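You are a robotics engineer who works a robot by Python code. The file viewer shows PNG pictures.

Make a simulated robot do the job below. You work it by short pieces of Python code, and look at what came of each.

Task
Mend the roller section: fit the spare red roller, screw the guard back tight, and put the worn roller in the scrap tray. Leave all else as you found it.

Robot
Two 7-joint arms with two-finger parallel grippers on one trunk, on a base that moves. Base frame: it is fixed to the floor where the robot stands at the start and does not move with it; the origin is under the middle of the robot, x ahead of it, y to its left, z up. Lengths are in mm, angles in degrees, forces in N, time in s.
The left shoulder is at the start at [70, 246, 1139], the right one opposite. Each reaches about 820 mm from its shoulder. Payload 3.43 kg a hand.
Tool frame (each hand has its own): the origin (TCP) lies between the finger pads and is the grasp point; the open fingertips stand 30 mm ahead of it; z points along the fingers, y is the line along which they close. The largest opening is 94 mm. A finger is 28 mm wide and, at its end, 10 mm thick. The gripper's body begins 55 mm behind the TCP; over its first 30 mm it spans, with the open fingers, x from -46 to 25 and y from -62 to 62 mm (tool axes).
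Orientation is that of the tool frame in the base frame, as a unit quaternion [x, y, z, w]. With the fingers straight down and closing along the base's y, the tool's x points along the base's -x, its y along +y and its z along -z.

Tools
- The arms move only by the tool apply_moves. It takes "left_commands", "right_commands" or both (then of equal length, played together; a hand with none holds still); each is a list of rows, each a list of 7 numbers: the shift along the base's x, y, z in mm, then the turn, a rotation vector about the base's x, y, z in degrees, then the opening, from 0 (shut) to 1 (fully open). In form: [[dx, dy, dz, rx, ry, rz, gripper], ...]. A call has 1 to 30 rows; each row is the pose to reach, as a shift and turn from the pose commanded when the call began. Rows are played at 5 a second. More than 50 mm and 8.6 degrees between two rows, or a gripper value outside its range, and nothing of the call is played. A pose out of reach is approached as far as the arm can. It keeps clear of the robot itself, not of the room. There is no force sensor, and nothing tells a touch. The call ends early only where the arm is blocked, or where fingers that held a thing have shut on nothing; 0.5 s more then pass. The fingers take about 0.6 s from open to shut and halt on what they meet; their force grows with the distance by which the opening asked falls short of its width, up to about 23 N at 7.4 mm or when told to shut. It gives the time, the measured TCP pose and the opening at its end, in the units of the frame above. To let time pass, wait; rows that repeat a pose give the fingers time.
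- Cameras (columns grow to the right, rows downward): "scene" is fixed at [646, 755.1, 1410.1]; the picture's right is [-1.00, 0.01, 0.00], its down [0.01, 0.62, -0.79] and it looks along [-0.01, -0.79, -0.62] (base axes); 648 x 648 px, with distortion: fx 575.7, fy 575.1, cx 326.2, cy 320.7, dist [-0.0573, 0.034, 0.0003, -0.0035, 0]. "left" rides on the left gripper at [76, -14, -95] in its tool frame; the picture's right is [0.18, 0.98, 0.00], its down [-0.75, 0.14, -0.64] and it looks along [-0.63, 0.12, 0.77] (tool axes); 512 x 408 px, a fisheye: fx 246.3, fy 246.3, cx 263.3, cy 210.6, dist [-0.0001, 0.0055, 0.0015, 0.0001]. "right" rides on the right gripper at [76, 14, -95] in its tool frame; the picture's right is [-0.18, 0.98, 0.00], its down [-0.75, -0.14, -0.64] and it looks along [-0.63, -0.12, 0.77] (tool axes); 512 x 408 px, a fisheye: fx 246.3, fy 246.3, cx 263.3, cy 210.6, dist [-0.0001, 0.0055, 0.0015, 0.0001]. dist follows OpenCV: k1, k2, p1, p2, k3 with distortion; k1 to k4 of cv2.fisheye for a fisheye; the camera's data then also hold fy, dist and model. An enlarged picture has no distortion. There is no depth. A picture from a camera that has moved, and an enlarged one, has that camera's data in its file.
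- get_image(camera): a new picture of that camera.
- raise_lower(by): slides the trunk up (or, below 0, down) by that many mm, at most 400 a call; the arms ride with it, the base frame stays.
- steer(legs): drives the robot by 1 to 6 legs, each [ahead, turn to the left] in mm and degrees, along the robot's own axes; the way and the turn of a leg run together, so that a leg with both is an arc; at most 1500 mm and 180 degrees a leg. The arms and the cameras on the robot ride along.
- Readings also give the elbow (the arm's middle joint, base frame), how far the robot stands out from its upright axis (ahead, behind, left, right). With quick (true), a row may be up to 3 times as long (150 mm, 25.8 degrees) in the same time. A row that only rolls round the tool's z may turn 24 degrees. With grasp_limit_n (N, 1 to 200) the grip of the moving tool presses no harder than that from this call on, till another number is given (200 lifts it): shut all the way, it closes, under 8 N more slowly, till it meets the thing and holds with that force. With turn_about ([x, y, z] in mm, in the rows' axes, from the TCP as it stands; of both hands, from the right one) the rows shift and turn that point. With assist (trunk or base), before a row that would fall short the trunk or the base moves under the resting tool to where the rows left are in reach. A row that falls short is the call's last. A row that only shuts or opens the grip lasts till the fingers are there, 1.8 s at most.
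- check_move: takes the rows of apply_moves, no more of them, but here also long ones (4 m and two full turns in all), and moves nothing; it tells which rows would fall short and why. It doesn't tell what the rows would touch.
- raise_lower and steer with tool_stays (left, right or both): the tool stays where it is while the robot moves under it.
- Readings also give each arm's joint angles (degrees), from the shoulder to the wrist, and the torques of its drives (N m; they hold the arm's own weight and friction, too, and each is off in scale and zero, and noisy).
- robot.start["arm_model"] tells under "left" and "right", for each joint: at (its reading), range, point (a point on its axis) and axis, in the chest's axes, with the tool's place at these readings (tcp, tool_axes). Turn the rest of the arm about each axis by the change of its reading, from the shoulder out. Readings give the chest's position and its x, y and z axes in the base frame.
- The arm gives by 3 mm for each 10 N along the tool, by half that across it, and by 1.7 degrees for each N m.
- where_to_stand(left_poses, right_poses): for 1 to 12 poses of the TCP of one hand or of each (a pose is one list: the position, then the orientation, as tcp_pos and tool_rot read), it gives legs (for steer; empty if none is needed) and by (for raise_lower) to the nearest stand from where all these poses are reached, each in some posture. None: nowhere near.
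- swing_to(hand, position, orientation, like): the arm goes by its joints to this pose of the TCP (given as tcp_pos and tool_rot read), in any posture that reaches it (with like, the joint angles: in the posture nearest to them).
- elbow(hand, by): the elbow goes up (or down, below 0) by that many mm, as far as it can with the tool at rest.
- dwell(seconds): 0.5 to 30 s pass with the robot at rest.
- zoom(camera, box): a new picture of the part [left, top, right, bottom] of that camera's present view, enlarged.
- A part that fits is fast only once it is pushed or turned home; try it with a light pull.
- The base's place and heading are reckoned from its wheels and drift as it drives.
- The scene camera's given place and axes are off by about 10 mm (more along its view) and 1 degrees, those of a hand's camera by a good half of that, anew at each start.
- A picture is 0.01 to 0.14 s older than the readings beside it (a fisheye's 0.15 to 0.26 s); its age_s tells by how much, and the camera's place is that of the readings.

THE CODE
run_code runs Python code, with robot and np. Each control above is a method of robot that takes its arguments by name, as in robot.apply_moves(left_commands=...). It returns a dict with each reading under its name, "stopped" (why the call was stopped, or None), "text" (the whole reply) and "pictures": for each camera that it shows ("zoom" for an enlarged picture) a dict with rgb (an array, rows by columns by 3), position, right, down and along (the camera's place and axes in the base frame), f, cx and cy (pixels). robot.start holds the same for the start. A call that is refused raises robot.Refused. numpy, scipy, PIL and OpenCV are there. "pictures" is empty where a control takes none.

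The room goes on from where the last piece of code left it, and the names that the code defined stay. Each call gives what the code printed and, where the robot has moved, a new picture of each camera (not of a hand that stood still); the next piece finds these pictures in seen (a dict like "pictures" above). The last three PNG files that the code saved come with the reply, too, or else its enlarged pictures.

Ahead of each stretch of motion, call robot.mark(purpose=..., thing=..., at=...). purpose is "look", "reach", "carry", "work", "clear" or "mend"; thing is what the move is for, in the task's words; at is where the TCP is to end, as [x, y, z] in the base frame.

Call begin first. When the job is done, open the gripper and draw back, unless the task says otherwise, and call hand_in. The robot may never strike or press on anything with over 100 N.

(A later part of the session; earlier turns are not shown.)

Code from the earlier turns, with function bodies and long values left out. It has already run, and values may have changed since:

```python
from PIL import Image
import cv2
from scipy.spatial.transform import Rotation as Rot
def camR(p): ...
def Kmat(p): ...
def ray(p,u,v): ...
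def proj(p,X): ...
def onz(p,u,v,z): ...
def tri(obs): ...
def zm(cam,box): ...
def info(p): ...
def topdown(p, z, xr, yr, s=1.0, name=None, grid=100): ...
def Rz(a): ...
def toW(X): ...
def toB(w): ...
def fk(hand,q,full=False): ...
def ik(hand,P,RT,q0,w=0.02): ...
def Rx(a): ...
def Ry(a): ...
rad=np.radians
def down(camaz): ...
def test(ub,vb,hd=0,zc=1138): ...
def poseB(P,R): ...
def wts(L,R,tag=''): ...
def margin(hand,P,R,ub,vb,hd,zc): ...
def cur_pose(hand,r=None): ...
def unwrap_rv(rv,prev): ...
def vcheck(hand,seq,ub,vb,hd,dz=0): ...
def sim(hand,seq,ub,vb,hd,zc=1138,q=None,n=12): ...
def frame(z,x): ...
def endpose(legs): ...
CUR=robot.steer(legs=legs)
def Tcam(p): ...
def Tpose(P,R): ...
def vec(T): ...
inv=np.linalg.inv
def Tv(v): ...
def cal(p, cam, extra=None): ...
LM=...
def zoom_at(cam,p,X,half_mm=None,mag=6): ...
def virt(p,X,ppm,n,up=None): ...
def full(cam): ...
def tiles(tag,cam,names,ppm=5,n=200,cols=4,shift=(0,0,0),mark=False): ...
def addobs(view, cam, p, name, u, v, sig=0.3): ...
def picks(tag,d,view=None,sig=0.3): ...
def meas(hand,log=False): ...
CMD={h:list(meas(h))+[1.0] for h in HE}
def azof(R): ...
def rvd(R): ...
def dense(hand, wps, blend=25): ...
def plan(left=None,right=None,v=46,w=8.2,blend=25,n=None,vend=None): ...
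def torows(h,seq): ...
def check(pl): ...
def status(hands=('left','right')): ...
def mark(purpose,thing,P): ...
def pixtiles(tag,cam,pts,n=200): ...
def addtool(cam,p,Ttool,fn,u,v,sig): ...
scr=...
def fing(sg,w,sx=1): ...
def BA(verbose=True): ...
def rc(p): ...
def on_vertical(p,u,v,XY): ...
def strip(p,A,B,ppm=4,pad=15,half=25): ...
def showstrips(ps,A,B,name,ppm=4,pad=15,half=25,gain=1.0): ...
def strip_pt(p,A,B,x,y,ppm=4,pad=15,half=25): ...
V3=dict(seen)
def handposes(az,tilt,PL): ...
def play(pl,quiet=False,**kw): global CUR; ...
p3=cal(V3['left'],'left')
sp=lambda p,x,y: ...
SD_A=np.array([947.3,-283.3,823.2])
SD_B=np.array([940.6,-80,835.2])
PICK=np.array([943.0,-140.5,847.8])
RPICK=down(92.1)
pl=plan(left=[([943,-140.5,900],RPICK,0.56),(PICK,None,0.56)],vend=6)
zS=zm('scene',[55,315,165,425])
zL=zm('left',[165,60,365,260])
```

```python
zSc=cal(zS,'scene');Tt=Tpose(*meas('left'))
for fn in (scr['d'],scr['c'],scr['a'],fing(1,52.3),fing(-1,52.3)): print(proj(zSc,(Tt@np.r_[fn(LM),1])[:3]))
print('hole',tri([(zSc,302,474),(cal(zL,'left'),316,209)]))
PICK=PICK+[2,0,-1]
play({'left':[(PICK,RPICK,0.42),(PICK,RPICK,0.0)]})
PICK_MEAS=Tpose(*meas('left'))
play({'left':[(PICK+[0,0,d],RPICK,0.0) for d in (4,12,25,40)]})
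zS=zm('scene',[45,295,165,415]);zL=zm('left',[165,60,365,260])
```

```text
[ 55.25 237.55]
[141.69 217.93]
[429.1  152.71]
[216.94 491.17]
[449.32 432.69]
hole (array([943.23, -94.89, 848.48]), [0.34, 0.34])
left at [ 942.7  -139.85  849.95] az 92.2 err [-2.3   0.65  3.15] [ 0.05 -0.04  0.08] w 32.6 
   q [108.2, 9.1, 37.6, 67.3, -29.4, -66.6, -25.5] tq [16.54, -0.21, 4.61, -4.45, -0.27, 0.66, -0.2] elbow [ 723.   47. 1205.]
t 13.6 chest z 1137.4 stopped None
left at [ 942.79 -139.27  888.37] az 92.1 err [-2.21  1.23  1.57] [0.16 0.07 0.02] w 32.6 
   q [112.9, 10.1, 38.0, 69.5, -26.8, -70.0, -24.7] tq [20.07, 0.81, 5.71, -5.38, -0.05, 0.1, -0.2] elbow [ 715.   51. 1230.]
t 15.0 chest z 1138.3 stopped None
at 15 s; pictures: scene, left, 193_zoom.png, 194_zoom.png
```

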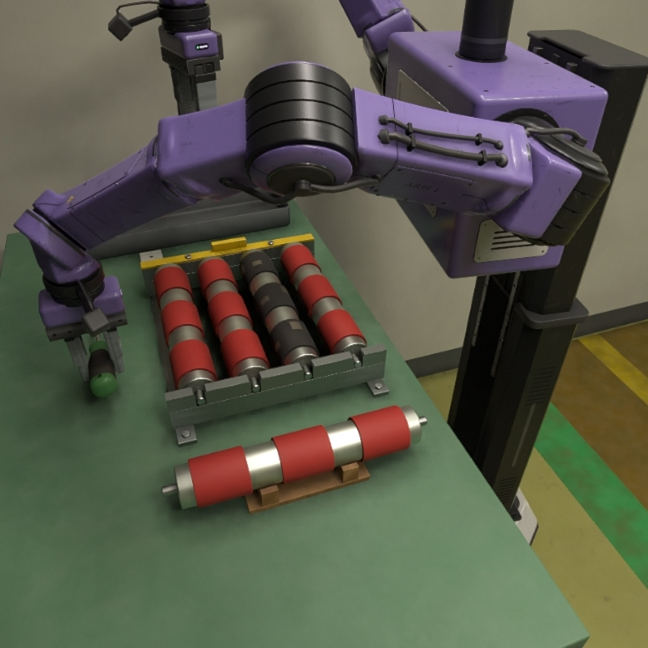

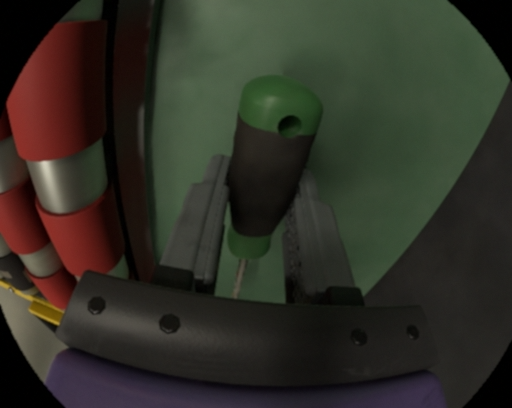

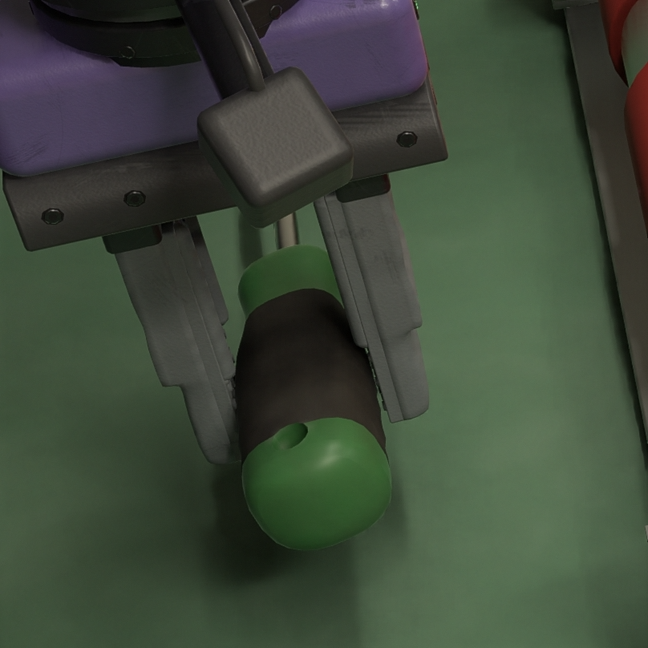

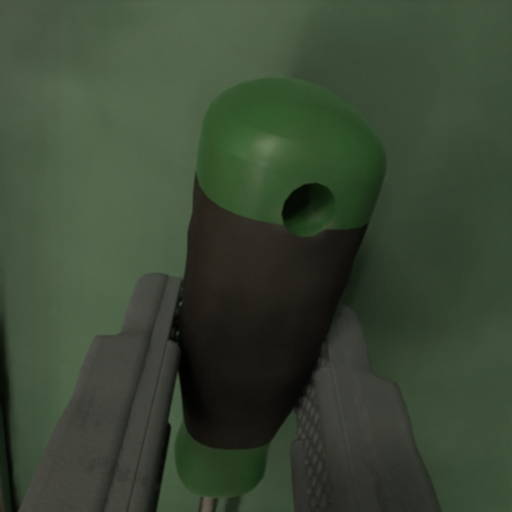

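```python
Tsd=inv(PICK_MEAS)
PL=np.array([828,-185,1066.]);RL,A,a,RR=handposes(-15,7,PL)
Rmid=Rot.from_rotvec(rad(rvd(RL@RPICK.T)*0.22)).as_matrix()@RPICK
Rw=[([805,-375,1160],down(-68),0.65),(A+a*243,RR,0.6)]
Lw=[([925,-145,1015],Rmid,0),(PL,RL,0)]
pl=plan(left=Lw,right=Rw,blend=50,v=36,w=7.5);r=check(pl)
tp=np.array([(Tpose(P,R)@Tsd@np.r_[SD_A,1])[:3] for P,R,g in pl['left']]);print(tp[tp[:,0]<900][:,2].min(),tp[:4,2],A,a)
pl2={'left':pl['left']+[pl['left'][-1]]*3,'right':pl['right']+[(A+a*s,RR,0.5) for s in (220,200,189)]};r2=check(pl2)
if 'short' not in r2['text'] and tp[tp[:,0]<900][:,2].min()>908:
    mark('carry','screwdriver, to the right hand',PL);play(pl);HAND_LW=Lw
```

```text
18 rows: every row is in reach
912.7816846928358 [877.09 901.36 924.92 943.59] [ 836.86 -186.48  920.28] [ 0.06 -0.02  1.  ]
21 rows: every row is in reach
left at [ 826.73 -186.25 1066.46] az -13.9 err [-1.27 -1.25  0.46] [-0.08  0.31 -0.14] w 32.6 
   q [155.2, -4.1, 34.3, 137.1, -127.9, -82.6, 5.1] tq [10.08, 4.54, 1.55, -4.17, -0.53, -0.83, -0.25] elbow [ 575.   -1. 1387.]
right at [ 850.78 -194.13 1159.92] az -104.8 err [-0.79 -2.44 -2.86] [-0.14  0.16  0.21] w 56.1 
   q [139.6, -14.3, 40.2, 52.1, 131.3, 110.2, 101.5] tq [15.94, 6.43, 1.5, -7.09, 0.15, -0.06, 0.07] elbow [ 577. -369. 1334.]
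t 19.1 chest z 1138.8 stopped None
at 19 s; pictures: scene, right, left
```

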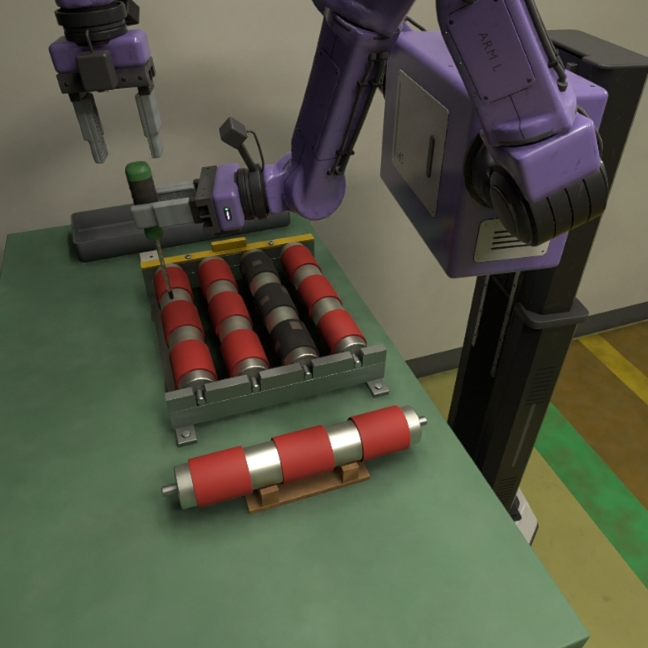

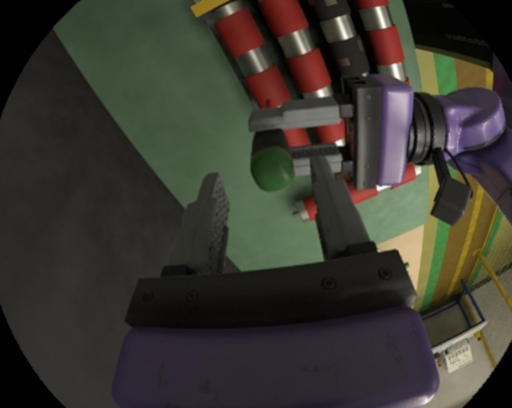

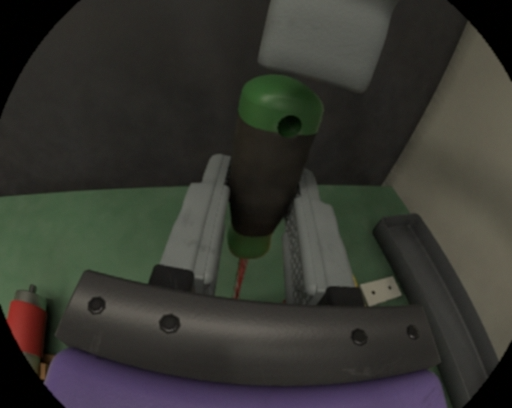

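```python
TL=Tpose(*meas('left'));TR=Tpose(*meas('right'))
A=(TL@Tsd@np.r_[SD_A,1])[:3];B=(TL@Tsd@np.r_[SD_B,1])[:3]
pL=full('left');pR=full('right');pS=full('scene')
zS=cal(zm('scene',[40,105,240,305]),'scene');zL=cal(zm('left',[130,20,420,310]),'left');zR=cal(zm('right',[170,40,370,240]),'right')
def showstrips2(ps,A,B,name,ppm=3.5,pad=15,half=30,gain=1.3,pts=None):
    ims=[];A=np.array(A);a=(B-A)/np.linalg.norm(B-A)
    for p in ps:
        im,n=strip(p,A,B,ppm,pad,half);im=np.clip(255*(im/255.)**(1/gain),0,255).astype(np.uint8);im[int(half*ppm),::6]=(255,0,255);im[0]=255
        for X in (pts if pts is not None else []):
            o=p['position'];d=X-o;m=np.cross(a,n);Y=o+d*((A-o)@m)/(d@m);cv2.circle(im,(int(round(((Y-A)@a+pad)*ppm)),int(round(((Y-A)@n+half)*ppm))),2,(0,255,255),-1)
        ims.append(im);print('down in strip =',n)
    Image.fromarray(np.vstack(ims)).save(name)
fp=[(TR@np.r_[sx*13.75,sy*(28.05+0.8),29.5,1])[:3] for sx in(-1,1) for sy in(-1,1)]
a=(B-A)/np.linalg.norm(B-A)
showstrips2([zL,zS,zR],A,A+a*250,'st.png',half=45,pts=fp)
print('tip,end in right tool',(inv(TR)@np.r_[A,1])[:3],(inv(TR)@np.r_[B,1])[:3])
```

```text
down in strip = [ 0.37  0.93 -0.01]
down in strip = [ 1.    0.02 -0.07]
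down in strip = [-0.92  0.4   0.07]
tip,end in right tool [ -1.41   1.16 239.83] [-1.27  0.62 36.07]
at 19 s; pictures: st.png
```

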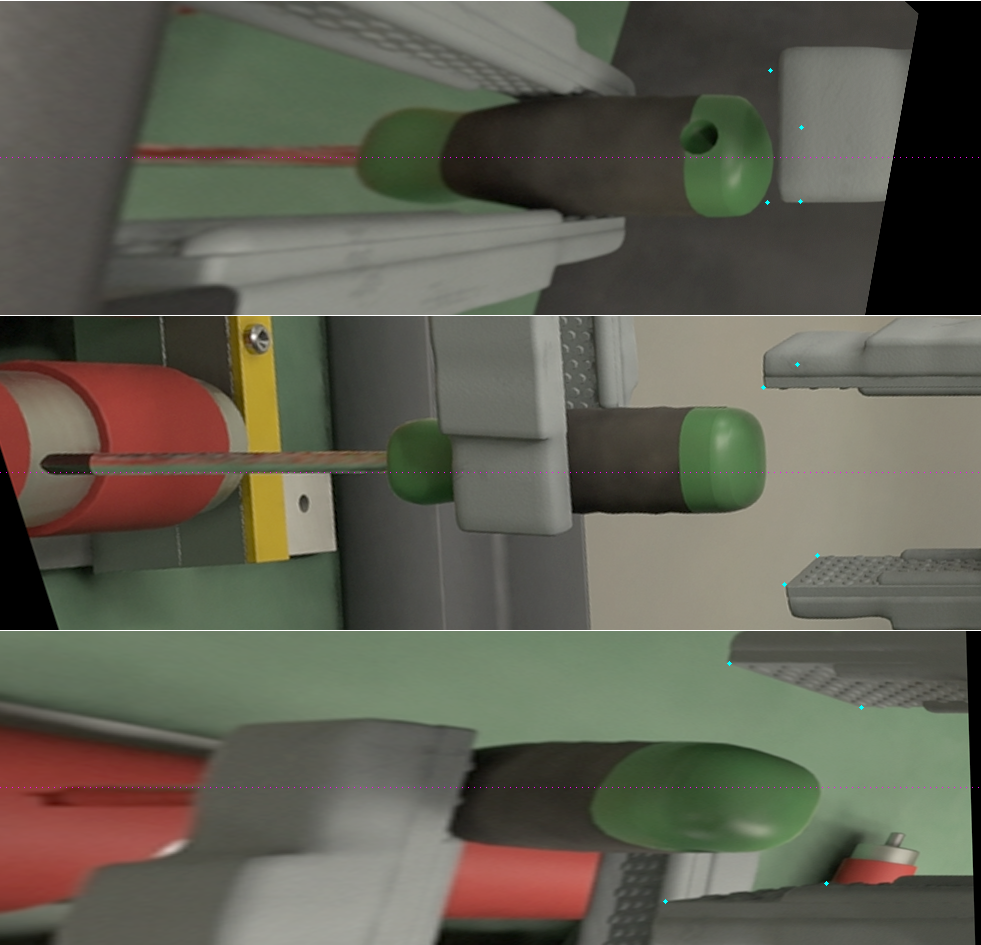

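```python
P,R,g=CMD['right'];R2=R@Ry(rad(0.2));P2=P+R@np.array([-1.5,3.9,50])
mark('reach','screwdriver handle',P2)
pl=plan(right=[(P+R@np.array([-1.5,3.9,20]),R2,0.52),(P2,R2,0.45)],vend=6);play(pl)
def handview():
    global TL,TR,A,B,a
    TL=Tpose(*meas('left'));TR=Tpose(*meas('right'))
    A=(TR@[0,0,194,1])[:3];a=-TR[:3,2]
    zS=cal(zm('scene',[40,105,240,305]),'scene');zL=cal(zm('left',[130,20,420,310]),'left');zR=cal(zm('right',[170,80,370,280]),'right')
    w=CUR['right_gripper_width']/2
    fp=[(TR@np.r_[sx*13.75,sy,29.5,1])[:3] for sx in(-1,1) for sy in(-w-.8,w+.8,w+10)]
    showstrips2([zL,zS,zR],A,A+a*225,'st.png',half=40,ppm=4,pts=fp)
handview()
```

```text
right at [ 845.17 -190.28 1113.26] az -104.7 err [ 0.   -2.12  0.13] [0.03 0.16 0.27] w 42.1 
   q [137.6, -11.6, 43.6, 60.8, 131.2, 99.7, 110.1] tq [15.96, 6.49, 2.28, -6.55, 0.12, -0.03, 0.04] elbow [ 581. -380. 1332.]
t 20.4 chest z 1138.3 stopped None
down in strip = [ 0.37  0.93 -0.01]
down in strip = [ 1.    0.01 -0.06]
down in strip = [-0.91  0.4   0.07]
at 20 s; pictures: scene, right, st.png
```

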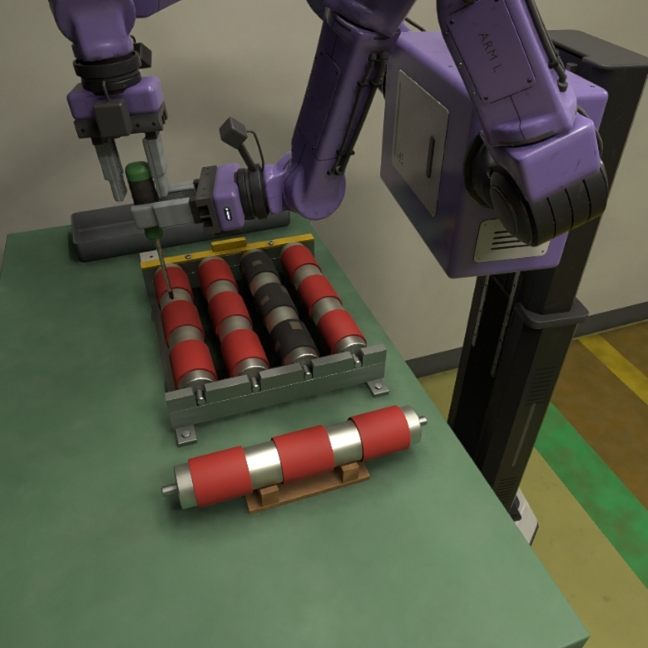

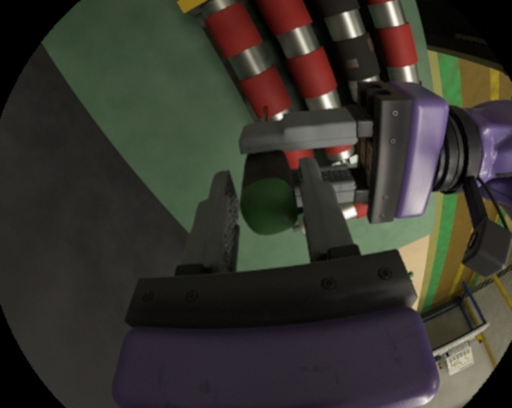

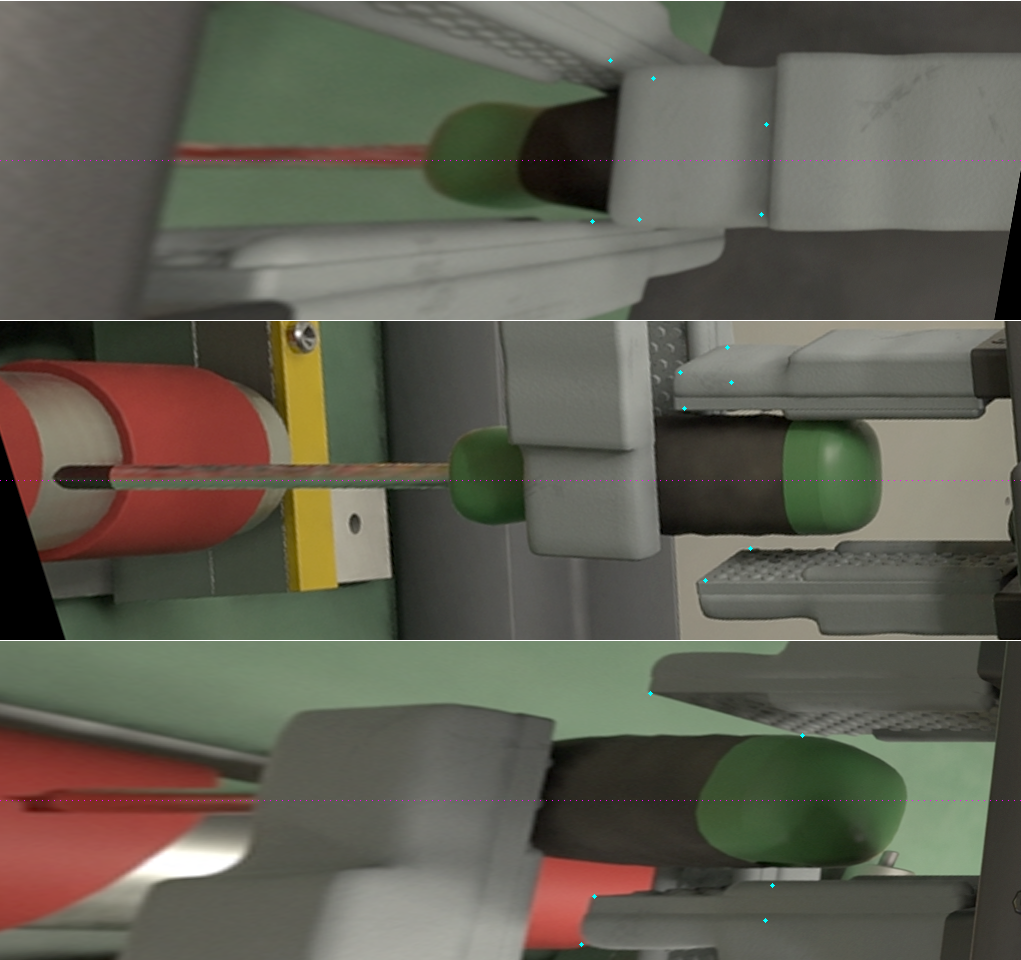

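```python
P,R,g=CMD['right'];R2=R@Ry(rad(0.3));P2=P+R@np.array([1.9,0.5,3])
play({'right':[(P2,R2,0.45),(P2,R2,0.0)]})
handview();status(['left'])
```

```text
right at [ 844.12 -190.47 1109.91] az -104.8 err [ 0.11 -0.66 -0.26] [0.17 0.24 0.15] w 28.8 
   q [137.7, -11.5, 43.6, 61.4, 131.2, 99.5, 110.3] tq [16.03, 7.0, 0.8, -6.22, -0.65, -0.12, 0.0] elbow [ 582. -383. 1331.]
t 21.3 chest z 1138.3 stopped None
down in strip = [ 0.37  0.93 -0.01]
down in strip = [ 1.    0.01 -0.07]
down in strip = [-0.91  0.4   0.07]
left at [ 826.43 -185.98 1066.6 ] az -13.2 err [-1.57 -0.98  0.6 ] [-0.16  0.39 -0.14] w 32.6 
   q [155.1, -4.0, 34.3, 137.0, -127.9, -82.3, 4.9] tq [11.47, 4.0, 0.94, -4.14, -0.12, -1.0, -0.31] elbow [ 575.    1. 1388.]
t 21.3 chest z 1138.3 stopped None
at 21 s; pictures: scene, right, st.png
```

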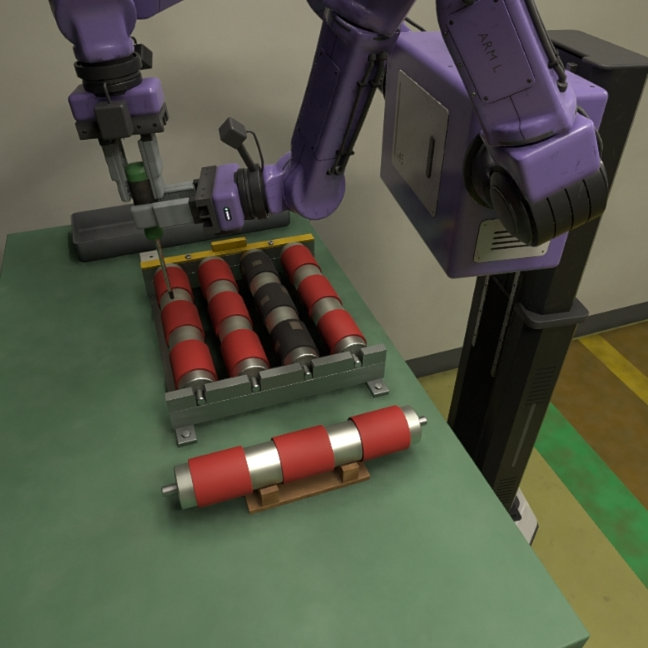

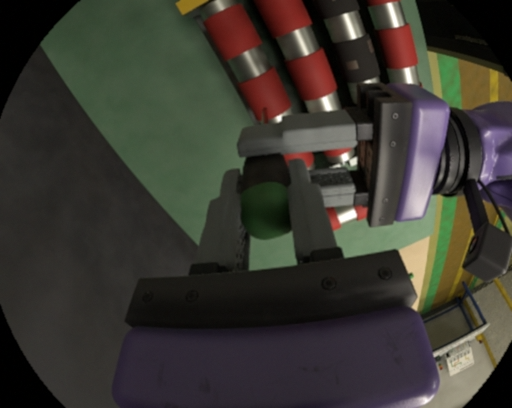

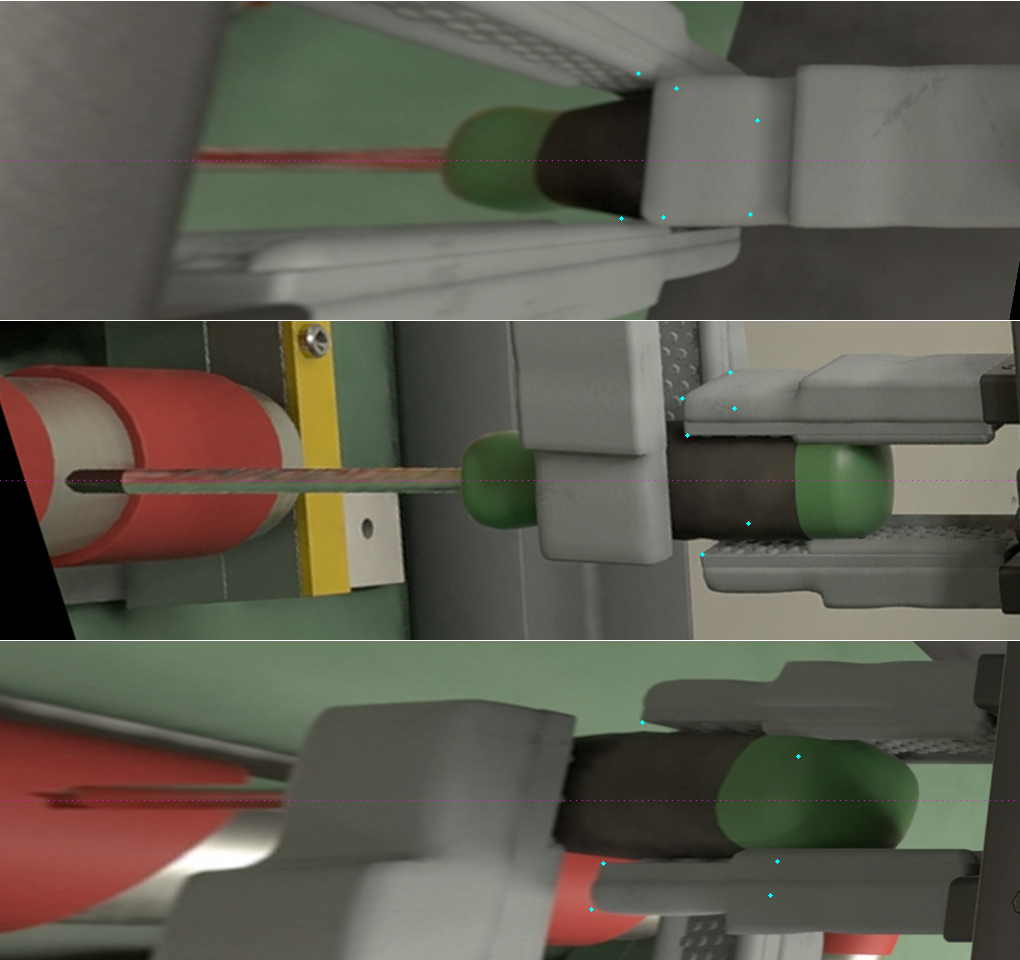

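```python
HAND={h:[x.copy() if hasattr(x,'copy') else x for x in CMD[h]] for h in CMD};HAND_MEAS=(TL.copy(),TR.copy())
FY=-0.33;TIPZ=193.0
Pl,Rl,_=CMD['left'];Pr,Rr,_=CMD['right']
mark('clear','screwdriver',Pl)
play({'left':[(Pl,Rl,0.6)]},quiet=True)
print(CUR['right_gripper_width'])
goal=LM['s_f']+[0,1.5,TIPZ+12]
pl=plan(left=[(Pl-Rl[:,2]*24,Rl,0.6),(Pl-Rl[:,2]*26+[0,2,0],Rl,0.6),(Pl-Rl[:,2]*26+[10,45,10],Rl,0.6)],right=[(Pr+Rl[:,2]*26+[0,0,4],Rr,0),(Pr+Rl[:,2]*22+[-12,-55,2],down(-100),0),(goal+[0,0,12],down(-90+FY),0),(goal,None,0)],blend=12)
for (p1,r1,_),(p2,r2,_) in zip(pl['left'],pl['right']): print((r1.T@(p2+r2[:,2]*45-p1)),np.round(p2))
r=check(pl)
```

```text
28.8
[ 4.21  2.62 43.75] [ 864. -197. 1111.]
[ 3.85 43.86 62.81] [ 857. -238. 1110.]
[ -2.04 101.95  58.57] [ 836. -277. 1108.]
[ -8.79 157.76  45.46] [ 811. -313. 1106.]
[-14.   199.35  35.53] [ 792. -341. 1104.]
[-27.85 213.6   34.97] [ 788. -348. 1092.]
6 rows: left hand would fall short: row 4, 5, 6 (row 4: joint 4 at its end (1 is at the shoulder); short by 8.0 mm and 0.0 degrees; the last pose is in reach with the trunk moved by 50.0 mm; with assist the robot looks for a place from which the rows are in reach)
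at 22 s; pictures: scene, left
```

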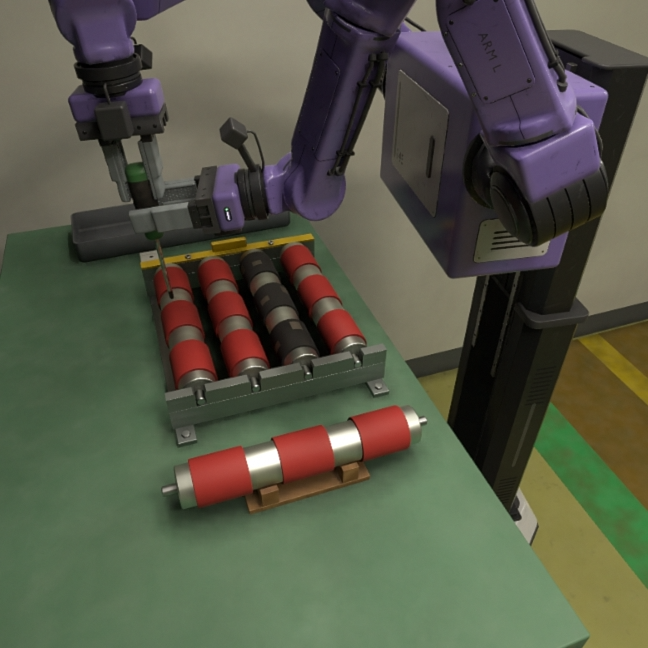

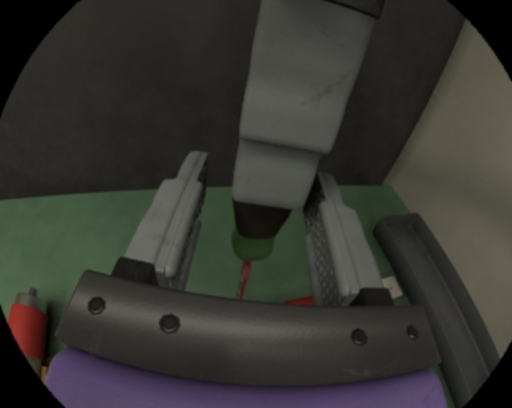

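```python
Pl2=Pl-Rl[:,2]*22+[0,0,-6]
sep={'left':[(Pl+(Pl2-Pl)*0.45,Rl,0.6),(Pl2,Rl,0.5)],'right':[(Pr+Rl[:,2]*12+[0,0,1],Rr,0),(Pr+Rl[:,2]*24+[0,-4,3],Rr,0)]}
keep=CMD['right'];CMD['right']=list(sep['right'][-1])
p2=plan(right=[(Pr+Rl[:,2]*24+[-14,-60,2],down(-100),0),(goal+[0,0,12],down(-90+FY),0),(goal,None,0)],blend=25,v=38,vend=6);CMD['right']=keep
pl={'right':sep['right']+p2['right'],'left':sep['left']+[sep['left'][-1]]*len(p2['right'])}
print([np.round(r1.T@(p2_+r2[:,2]*45-p1)) for (p1,r1,_),(p2_,r2,_) in zip(pl['left'],pl['right'])][:6])
r=check(pl)
if 'short' not in r['text']:
    mark('carry','screwdriver, to the far screw of the guard',goal);play(pl)
    zS=cal(zm('scene',[140,195,240,295]),'scene');pR=full('right');zR=zoom_at('right',pR,LM['s_f']+[0,0,10])
```

```text
[array([ 5.,  1., 35.]), array([10.,  5., 60.]), array([10., 25., 61.]), array([ 9., 60., 62.]), array([ 7., 93., 52.]), array([  3., 126.,  40.])]
9 rows: every row is in reach
right at [ 787.16 -348.84 1092.26] az -90.4 err [-0.88 -1.09 -0.01] [-0.17  0.08 -0.11] w 28.8 
   q [151.7, 16.2, 37.8, 99.1, 125.2, 82.2, 101.0] tq [13.91, 0.83, 3.6, -6.51, -0.07, -0.1, 0.04] elbow [ 512. -515. 1376.]
left at [ 806.2  -177.64 1062.81] az -15.3 err [-0.71  1.71  0.13] [ 0.06  0.13 -0.11] w 46.8 
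   q [156.4, -4.4, 35.9, 140.8, -125.2, -86.2, 7.5] tq [9.39, 3.46, 1.58, -3.67, -0.38, -0.65, -0.21] elbow [ 566.   -3. 1392.]
t 24.4 chest z 1138.4 stopped None
at 24 s; pictures: scene, right, left, 234_zoom.png, 236_zoom.png
```

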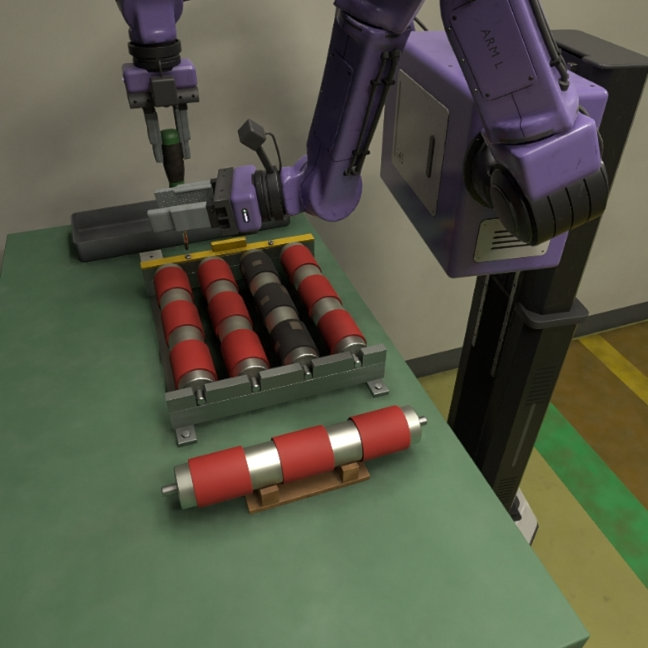

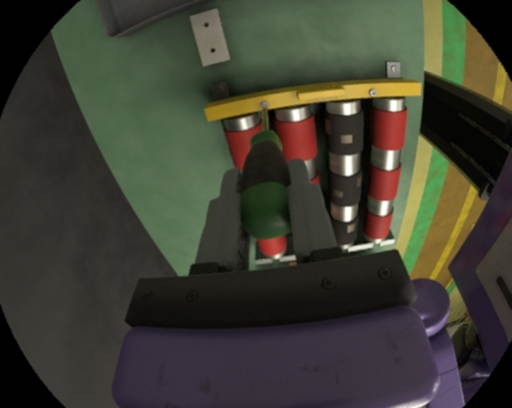

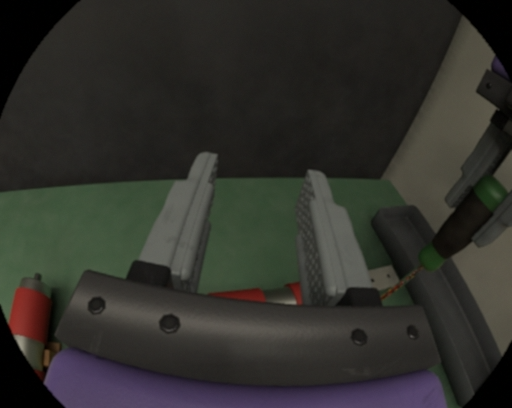

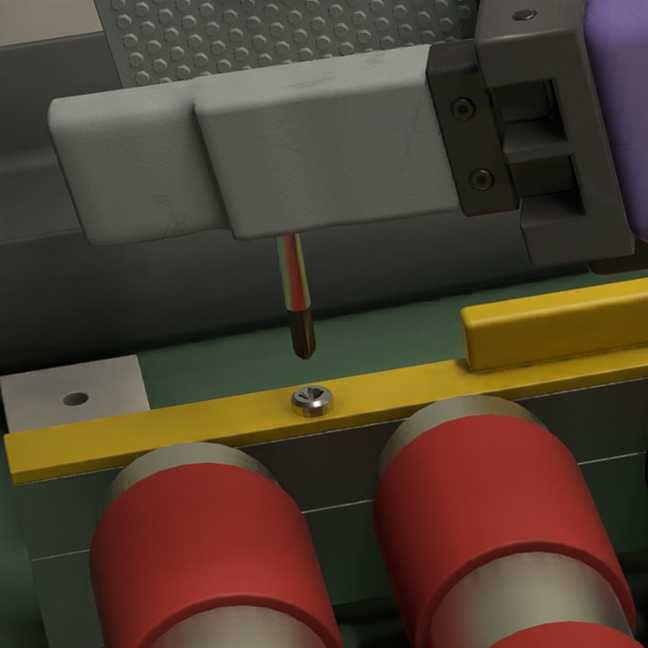

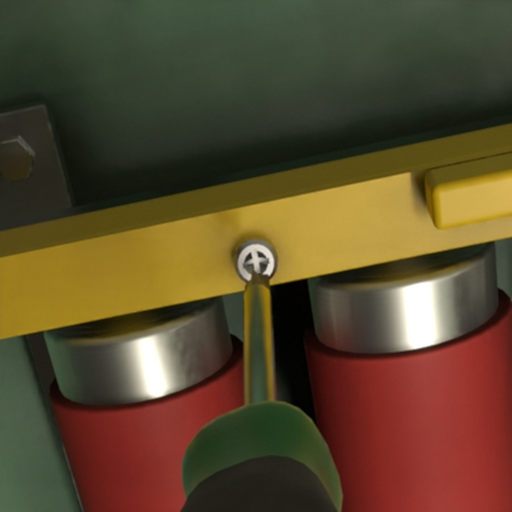

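```python
CU={}
def closeup(X,cams=('scene','right'),ppm=12,n=440,gain=1.25,name='cu.png',pts=()):
    ims=[]
    for c in cams:
        p=full(c);z=zoom_at(c,p,X,n/2/ppm)
        if z is None: ims.append(np.zeros((n,n,3),np.uint8));continue
        q=virt(z,X,ppm,n,up=[0,0,1]);CU[c]=q
        im=np.clip(255*(q['rgb']/255.)**(1/gain),0,255).astype(np.uint8);im[:,0]=255
        for Y in pts: cv2.circle(im,tuple(int(round(t)) for t in proj(q,Y)),1,(255,0,255),-1)
        ims.append(im)
    CU['n']=n;Image.fromarray(np.hstack(ims)).save(name)
def rel(ref,X,tgt):
    # ref, tgt: {cam:(x,y)} picks in the close-up; X: place of ref
    o=[]
    for c in tgt:
        d=proj(CU[c],X)-np.array(ref[c])%CU['n'];o.append((CU[c],*(np.array(tgt[c])%CU['n']+d)))
    Y,e=tri(o);return Y-X,e
closeup(LM['s_f']+[0,0,8])
```

```text
at 24 s; pictures: cu.png
```

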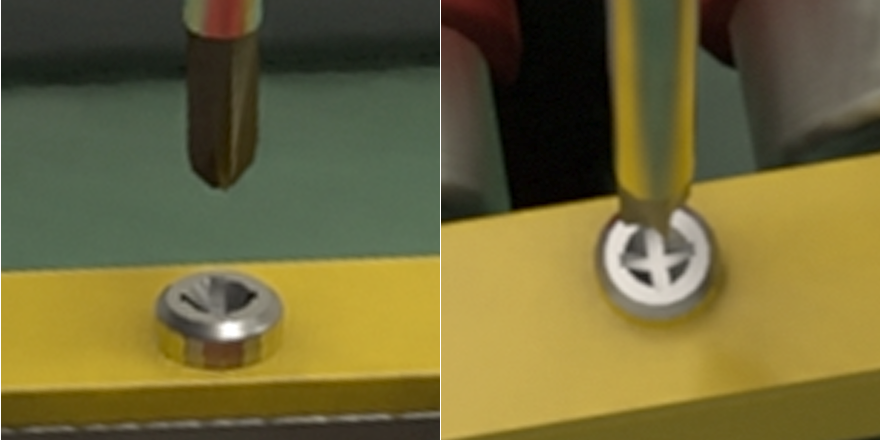

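```python
print(rel({'scene':(218,298),'right':(657,259)},LM['s_f'],{'scene':(222,188),'right':(656,226)}))
TR=Tpose(*meas('right'));print('by arm',(TR@[0,0,TIPZ,1])[:3]-LM['s_f'])
def avgzoom(cam,X,k=4,half_mm=None):
    p=full(cam);zs=[zoom_at(cam,p,X,half_mm) for _ in range(k)];z=zs[0];z['rgb']=np.mean([q['rgb'] for q in zs],0).astype(np.float32);return z
X=LM['s_f']+[0,0,16]
ims=[np.clip(255*(virt(avgzoom(c,X),X,20,400,up=[0,0,1])['rgb'].clip(0)/255.)**(1/2.0),0,255).astype(np.uint8) for c in('scene','right')]
Image.fromarray(np.hstack(ims)).save('cu2.png')
zL=cal(zm('left',[370,170,512,312]),'left');A=(TR@[0,0,TIPZ,1])[:3];a=-TR[:3,2]
showstrips2([zL,zR,cal(zm('scene',[100,105,260,265]),'scene')],A,A+a*210,'st.png',half=22,ppm=4)
```

```text
(array([-0.23, -0.18, 10.55]), [0.12, 0.12])
by arm [-1.14 -0.15 11.99]
down in strip = [ 0.97  0.24 -0.  ]
down in strip = [-0.99  0.16  0.  ]
down in strip = [ 1.   -0.08 -0.  ]
at 24 s; pictures: cu2.png, st.png
```

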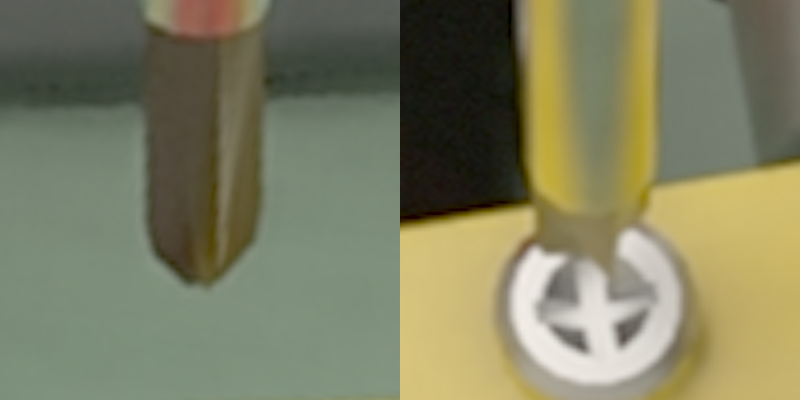

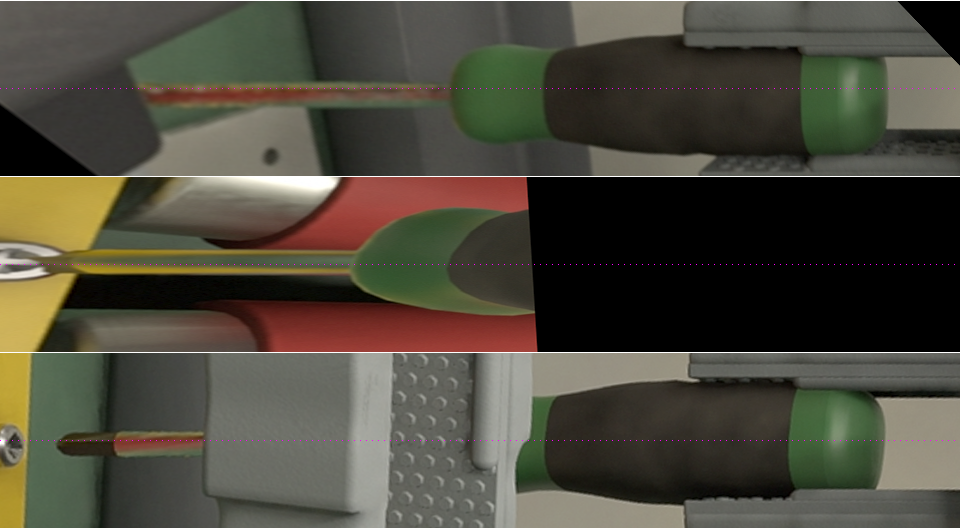

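```python
P,R,_=CMD['right'];P2=P+[0.2,0.1,-14.5]
mark('work','far screw of the guard',P2)
play({'right':[(P+(P2-P)*f,R,0) for f in (0.45,0.8,1)]})
closeup(LM['s_f']+[0,0,8])
```

```text
right at [ 786.43 -348.11 1078.92] az -90.3 err [-1.81 -0.47  1.15] [-0.3  -0.07 -0.02] w 28.8 
   q [150.7, 16.1, 37.7, 100.1, 125.0, 79.9, 102.8] tq [11.54, 0.68, 3.28, -4.9, 0.14, 0.17, -0.04] elbow [ 517. -514. 1377.]
t 25.3 chest z 1139.0 stopped None
at 25 s; pictures: scene, right, cu.png
```

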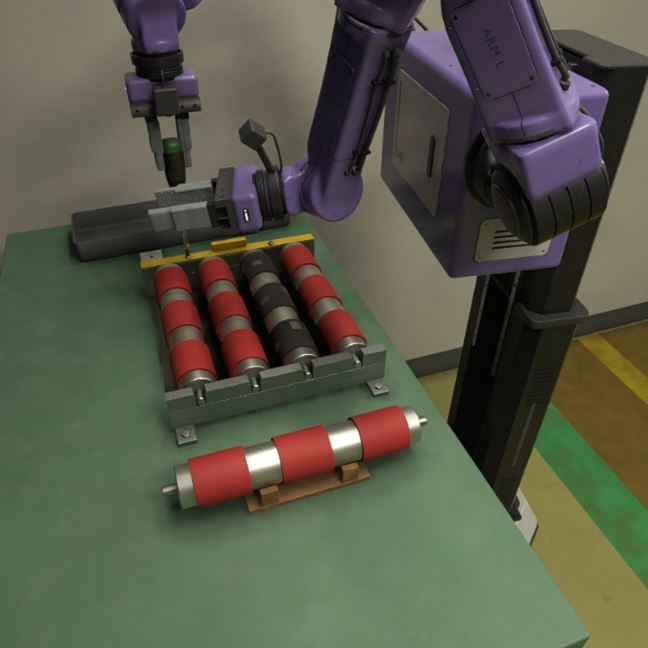

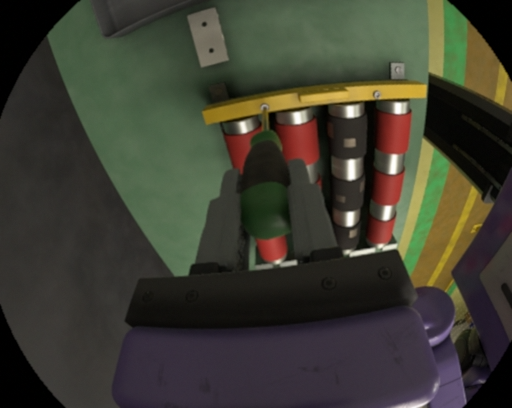

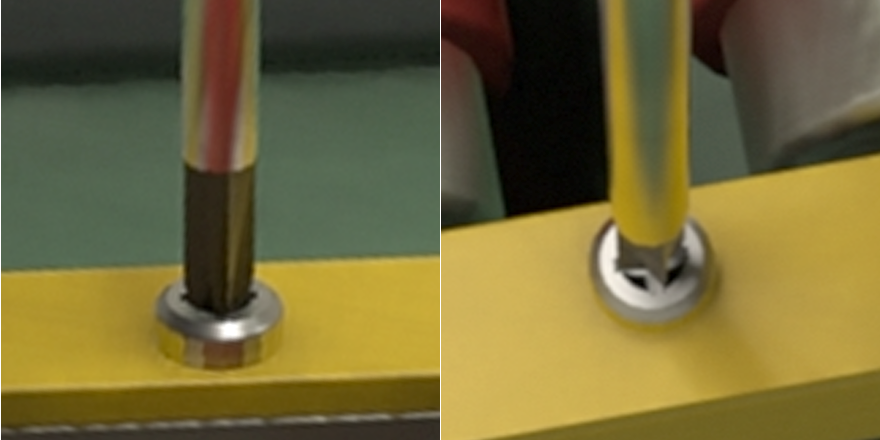

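```python
def rollrows(deg,dP=(0,0,0),step=20,P=None,R=None,ease=True):
    P=CMD['right'][0] if P is None else P;R=CMD['right'][1] if R is None else R
    n=int(np.ceil(abs(deg)/step+(1 if ease else 0)));w=np.ones(n)
    if ease: w[0]=w[-1]=0.5
    f=np.cumsum(w)/w.sum();return [(P+np.array(dP)*t,Rz(rad(deg*t))@R,0) for t in f]
play({'right':rollrows(260,(0.3,0,-0.6))})
closeup(LM['s_f']+[0,0,8])
```

```text
right at [ 787.66 -348.57 1078.09] az 169.7 err [-0.87 -0.93  0.92] [-0.07 -0.2   0.  ] w 28.8 
   q [135.5, 29.2, 57.5, 100.2, 98.8, 94.5, -150.1] tq [13.08, 0.06, 4.92, -3.1, 0.15, 0.01, 0.02] elbow [ 550. -575. 1318.]
t 29.0 chest z 1139.5 stopped None
at 29 s; pictures: scene, right, cu.png
```

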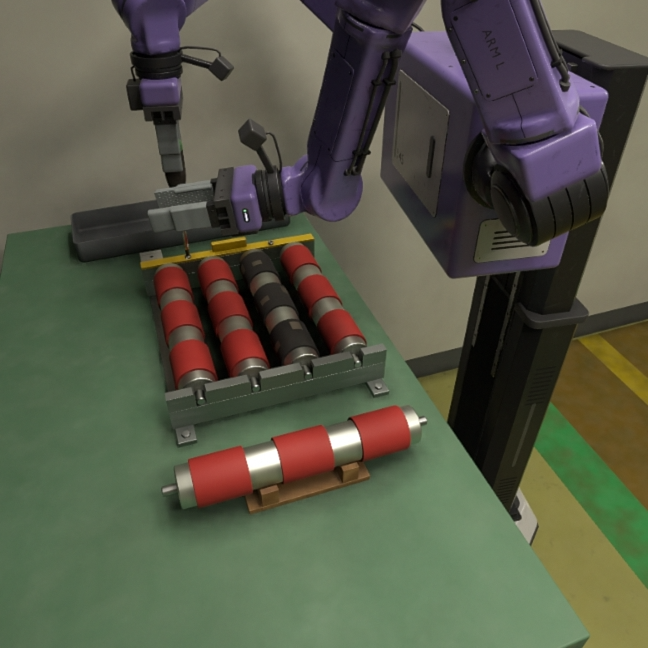

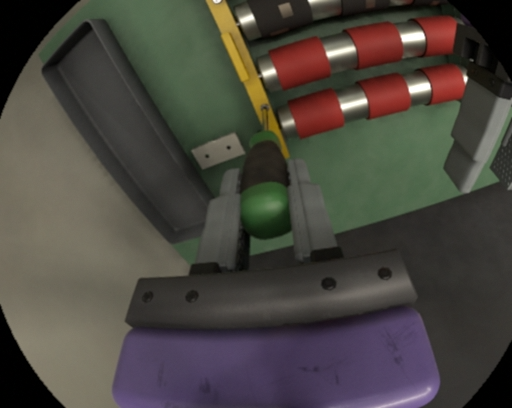

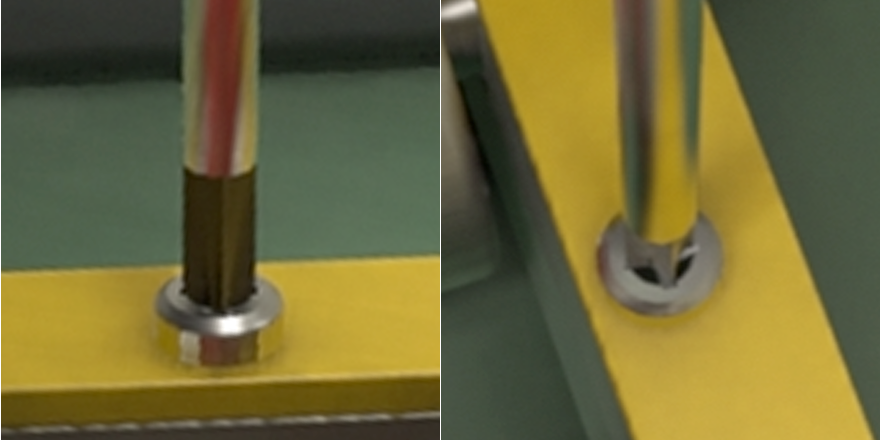

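```python
P,R,_=CMD['right'];SEAT=P.copy()
up=[(P+[0,0,4],R,0),(P+[0,0,8.5],R,0)]
play({'right':up+rollrows(-270,P=up[-1][0],R=R,step=23)})
closeup(LM['s_f']+[0,0,8])
```

```text
right at [ 789.13 -348.26 1085.1 ] az -100.3 err [ 0.59 -0.61 -0.56] [ 0.05 -0.07  0.06] w 28.8 
   q [151.6, 15.8, 37.2, 99.6, 126.1, 80.5, 111.3] tq [13.8, 1.04, 3.3, -6.45, 0.09, -0.09, 0.02] elbow [ 517. -514. 1377.]
t 32.7 chest z 1140.0 stopped None
at 33 s; pictures: scene, right, cu.png
```

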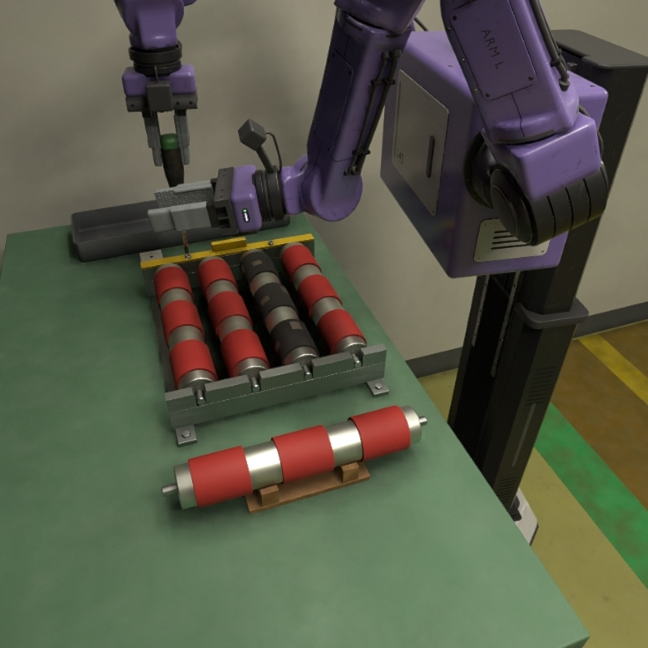

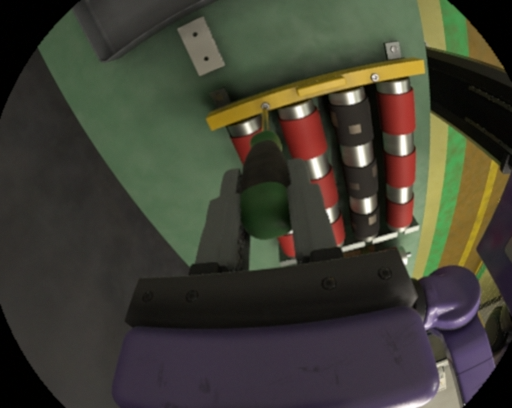

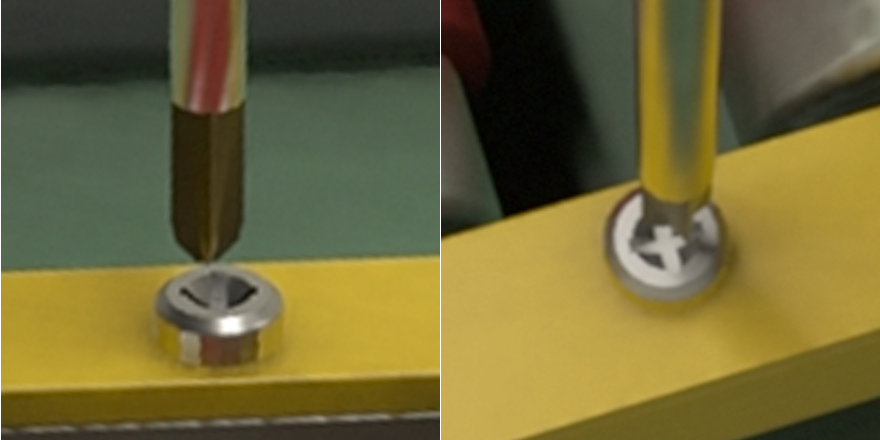

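```python
def stroke(deg,dxy=(0,0),dn=8.3,pitch=0.8,back=None,lift=8.3,step=22):
    P,R,_=CMD['right'];S=P+[dxy[0],dxy[1],-dn]
    rows=[(P+[dxy[0],dxy[1],-dn*0.55],R,0),(S,R,0)]
    rows+=rollrows(deg,(0,0,pitch*deg/360),step,P=S,R=R)
    if back is not None:
        P,R,_=rows[-1];rows+=[(P+[0,0,lift*0.5],R,0),(P+[0,0,lift],R,0)]
        if back: rows+=rollrows(back,P=rows[-1][0],R=R,step=23)
    return play({'right':rows})
stroke(250,(-0.7,0))
closeup(LM['s_f']+[0,0,8])
```

```text
right at [ 786.37 -347.92 1079.21] az 149.7 err [-1.47 -0.27  1.29] [-0.13 -0.19  0.02] w 28.6 
   q [136.6, 28.6, 56.1, 100.2, 100.4, 93.4, -130.2] tq [12.43, 0.0, 4.97, -3.43, 0.28, 0.05, -0.04] elbow [ 546. -575. 1322.]
t 36.2 chest z 1138.5 stopped None
at 36 s; pictures: scene, right, cu.png
```

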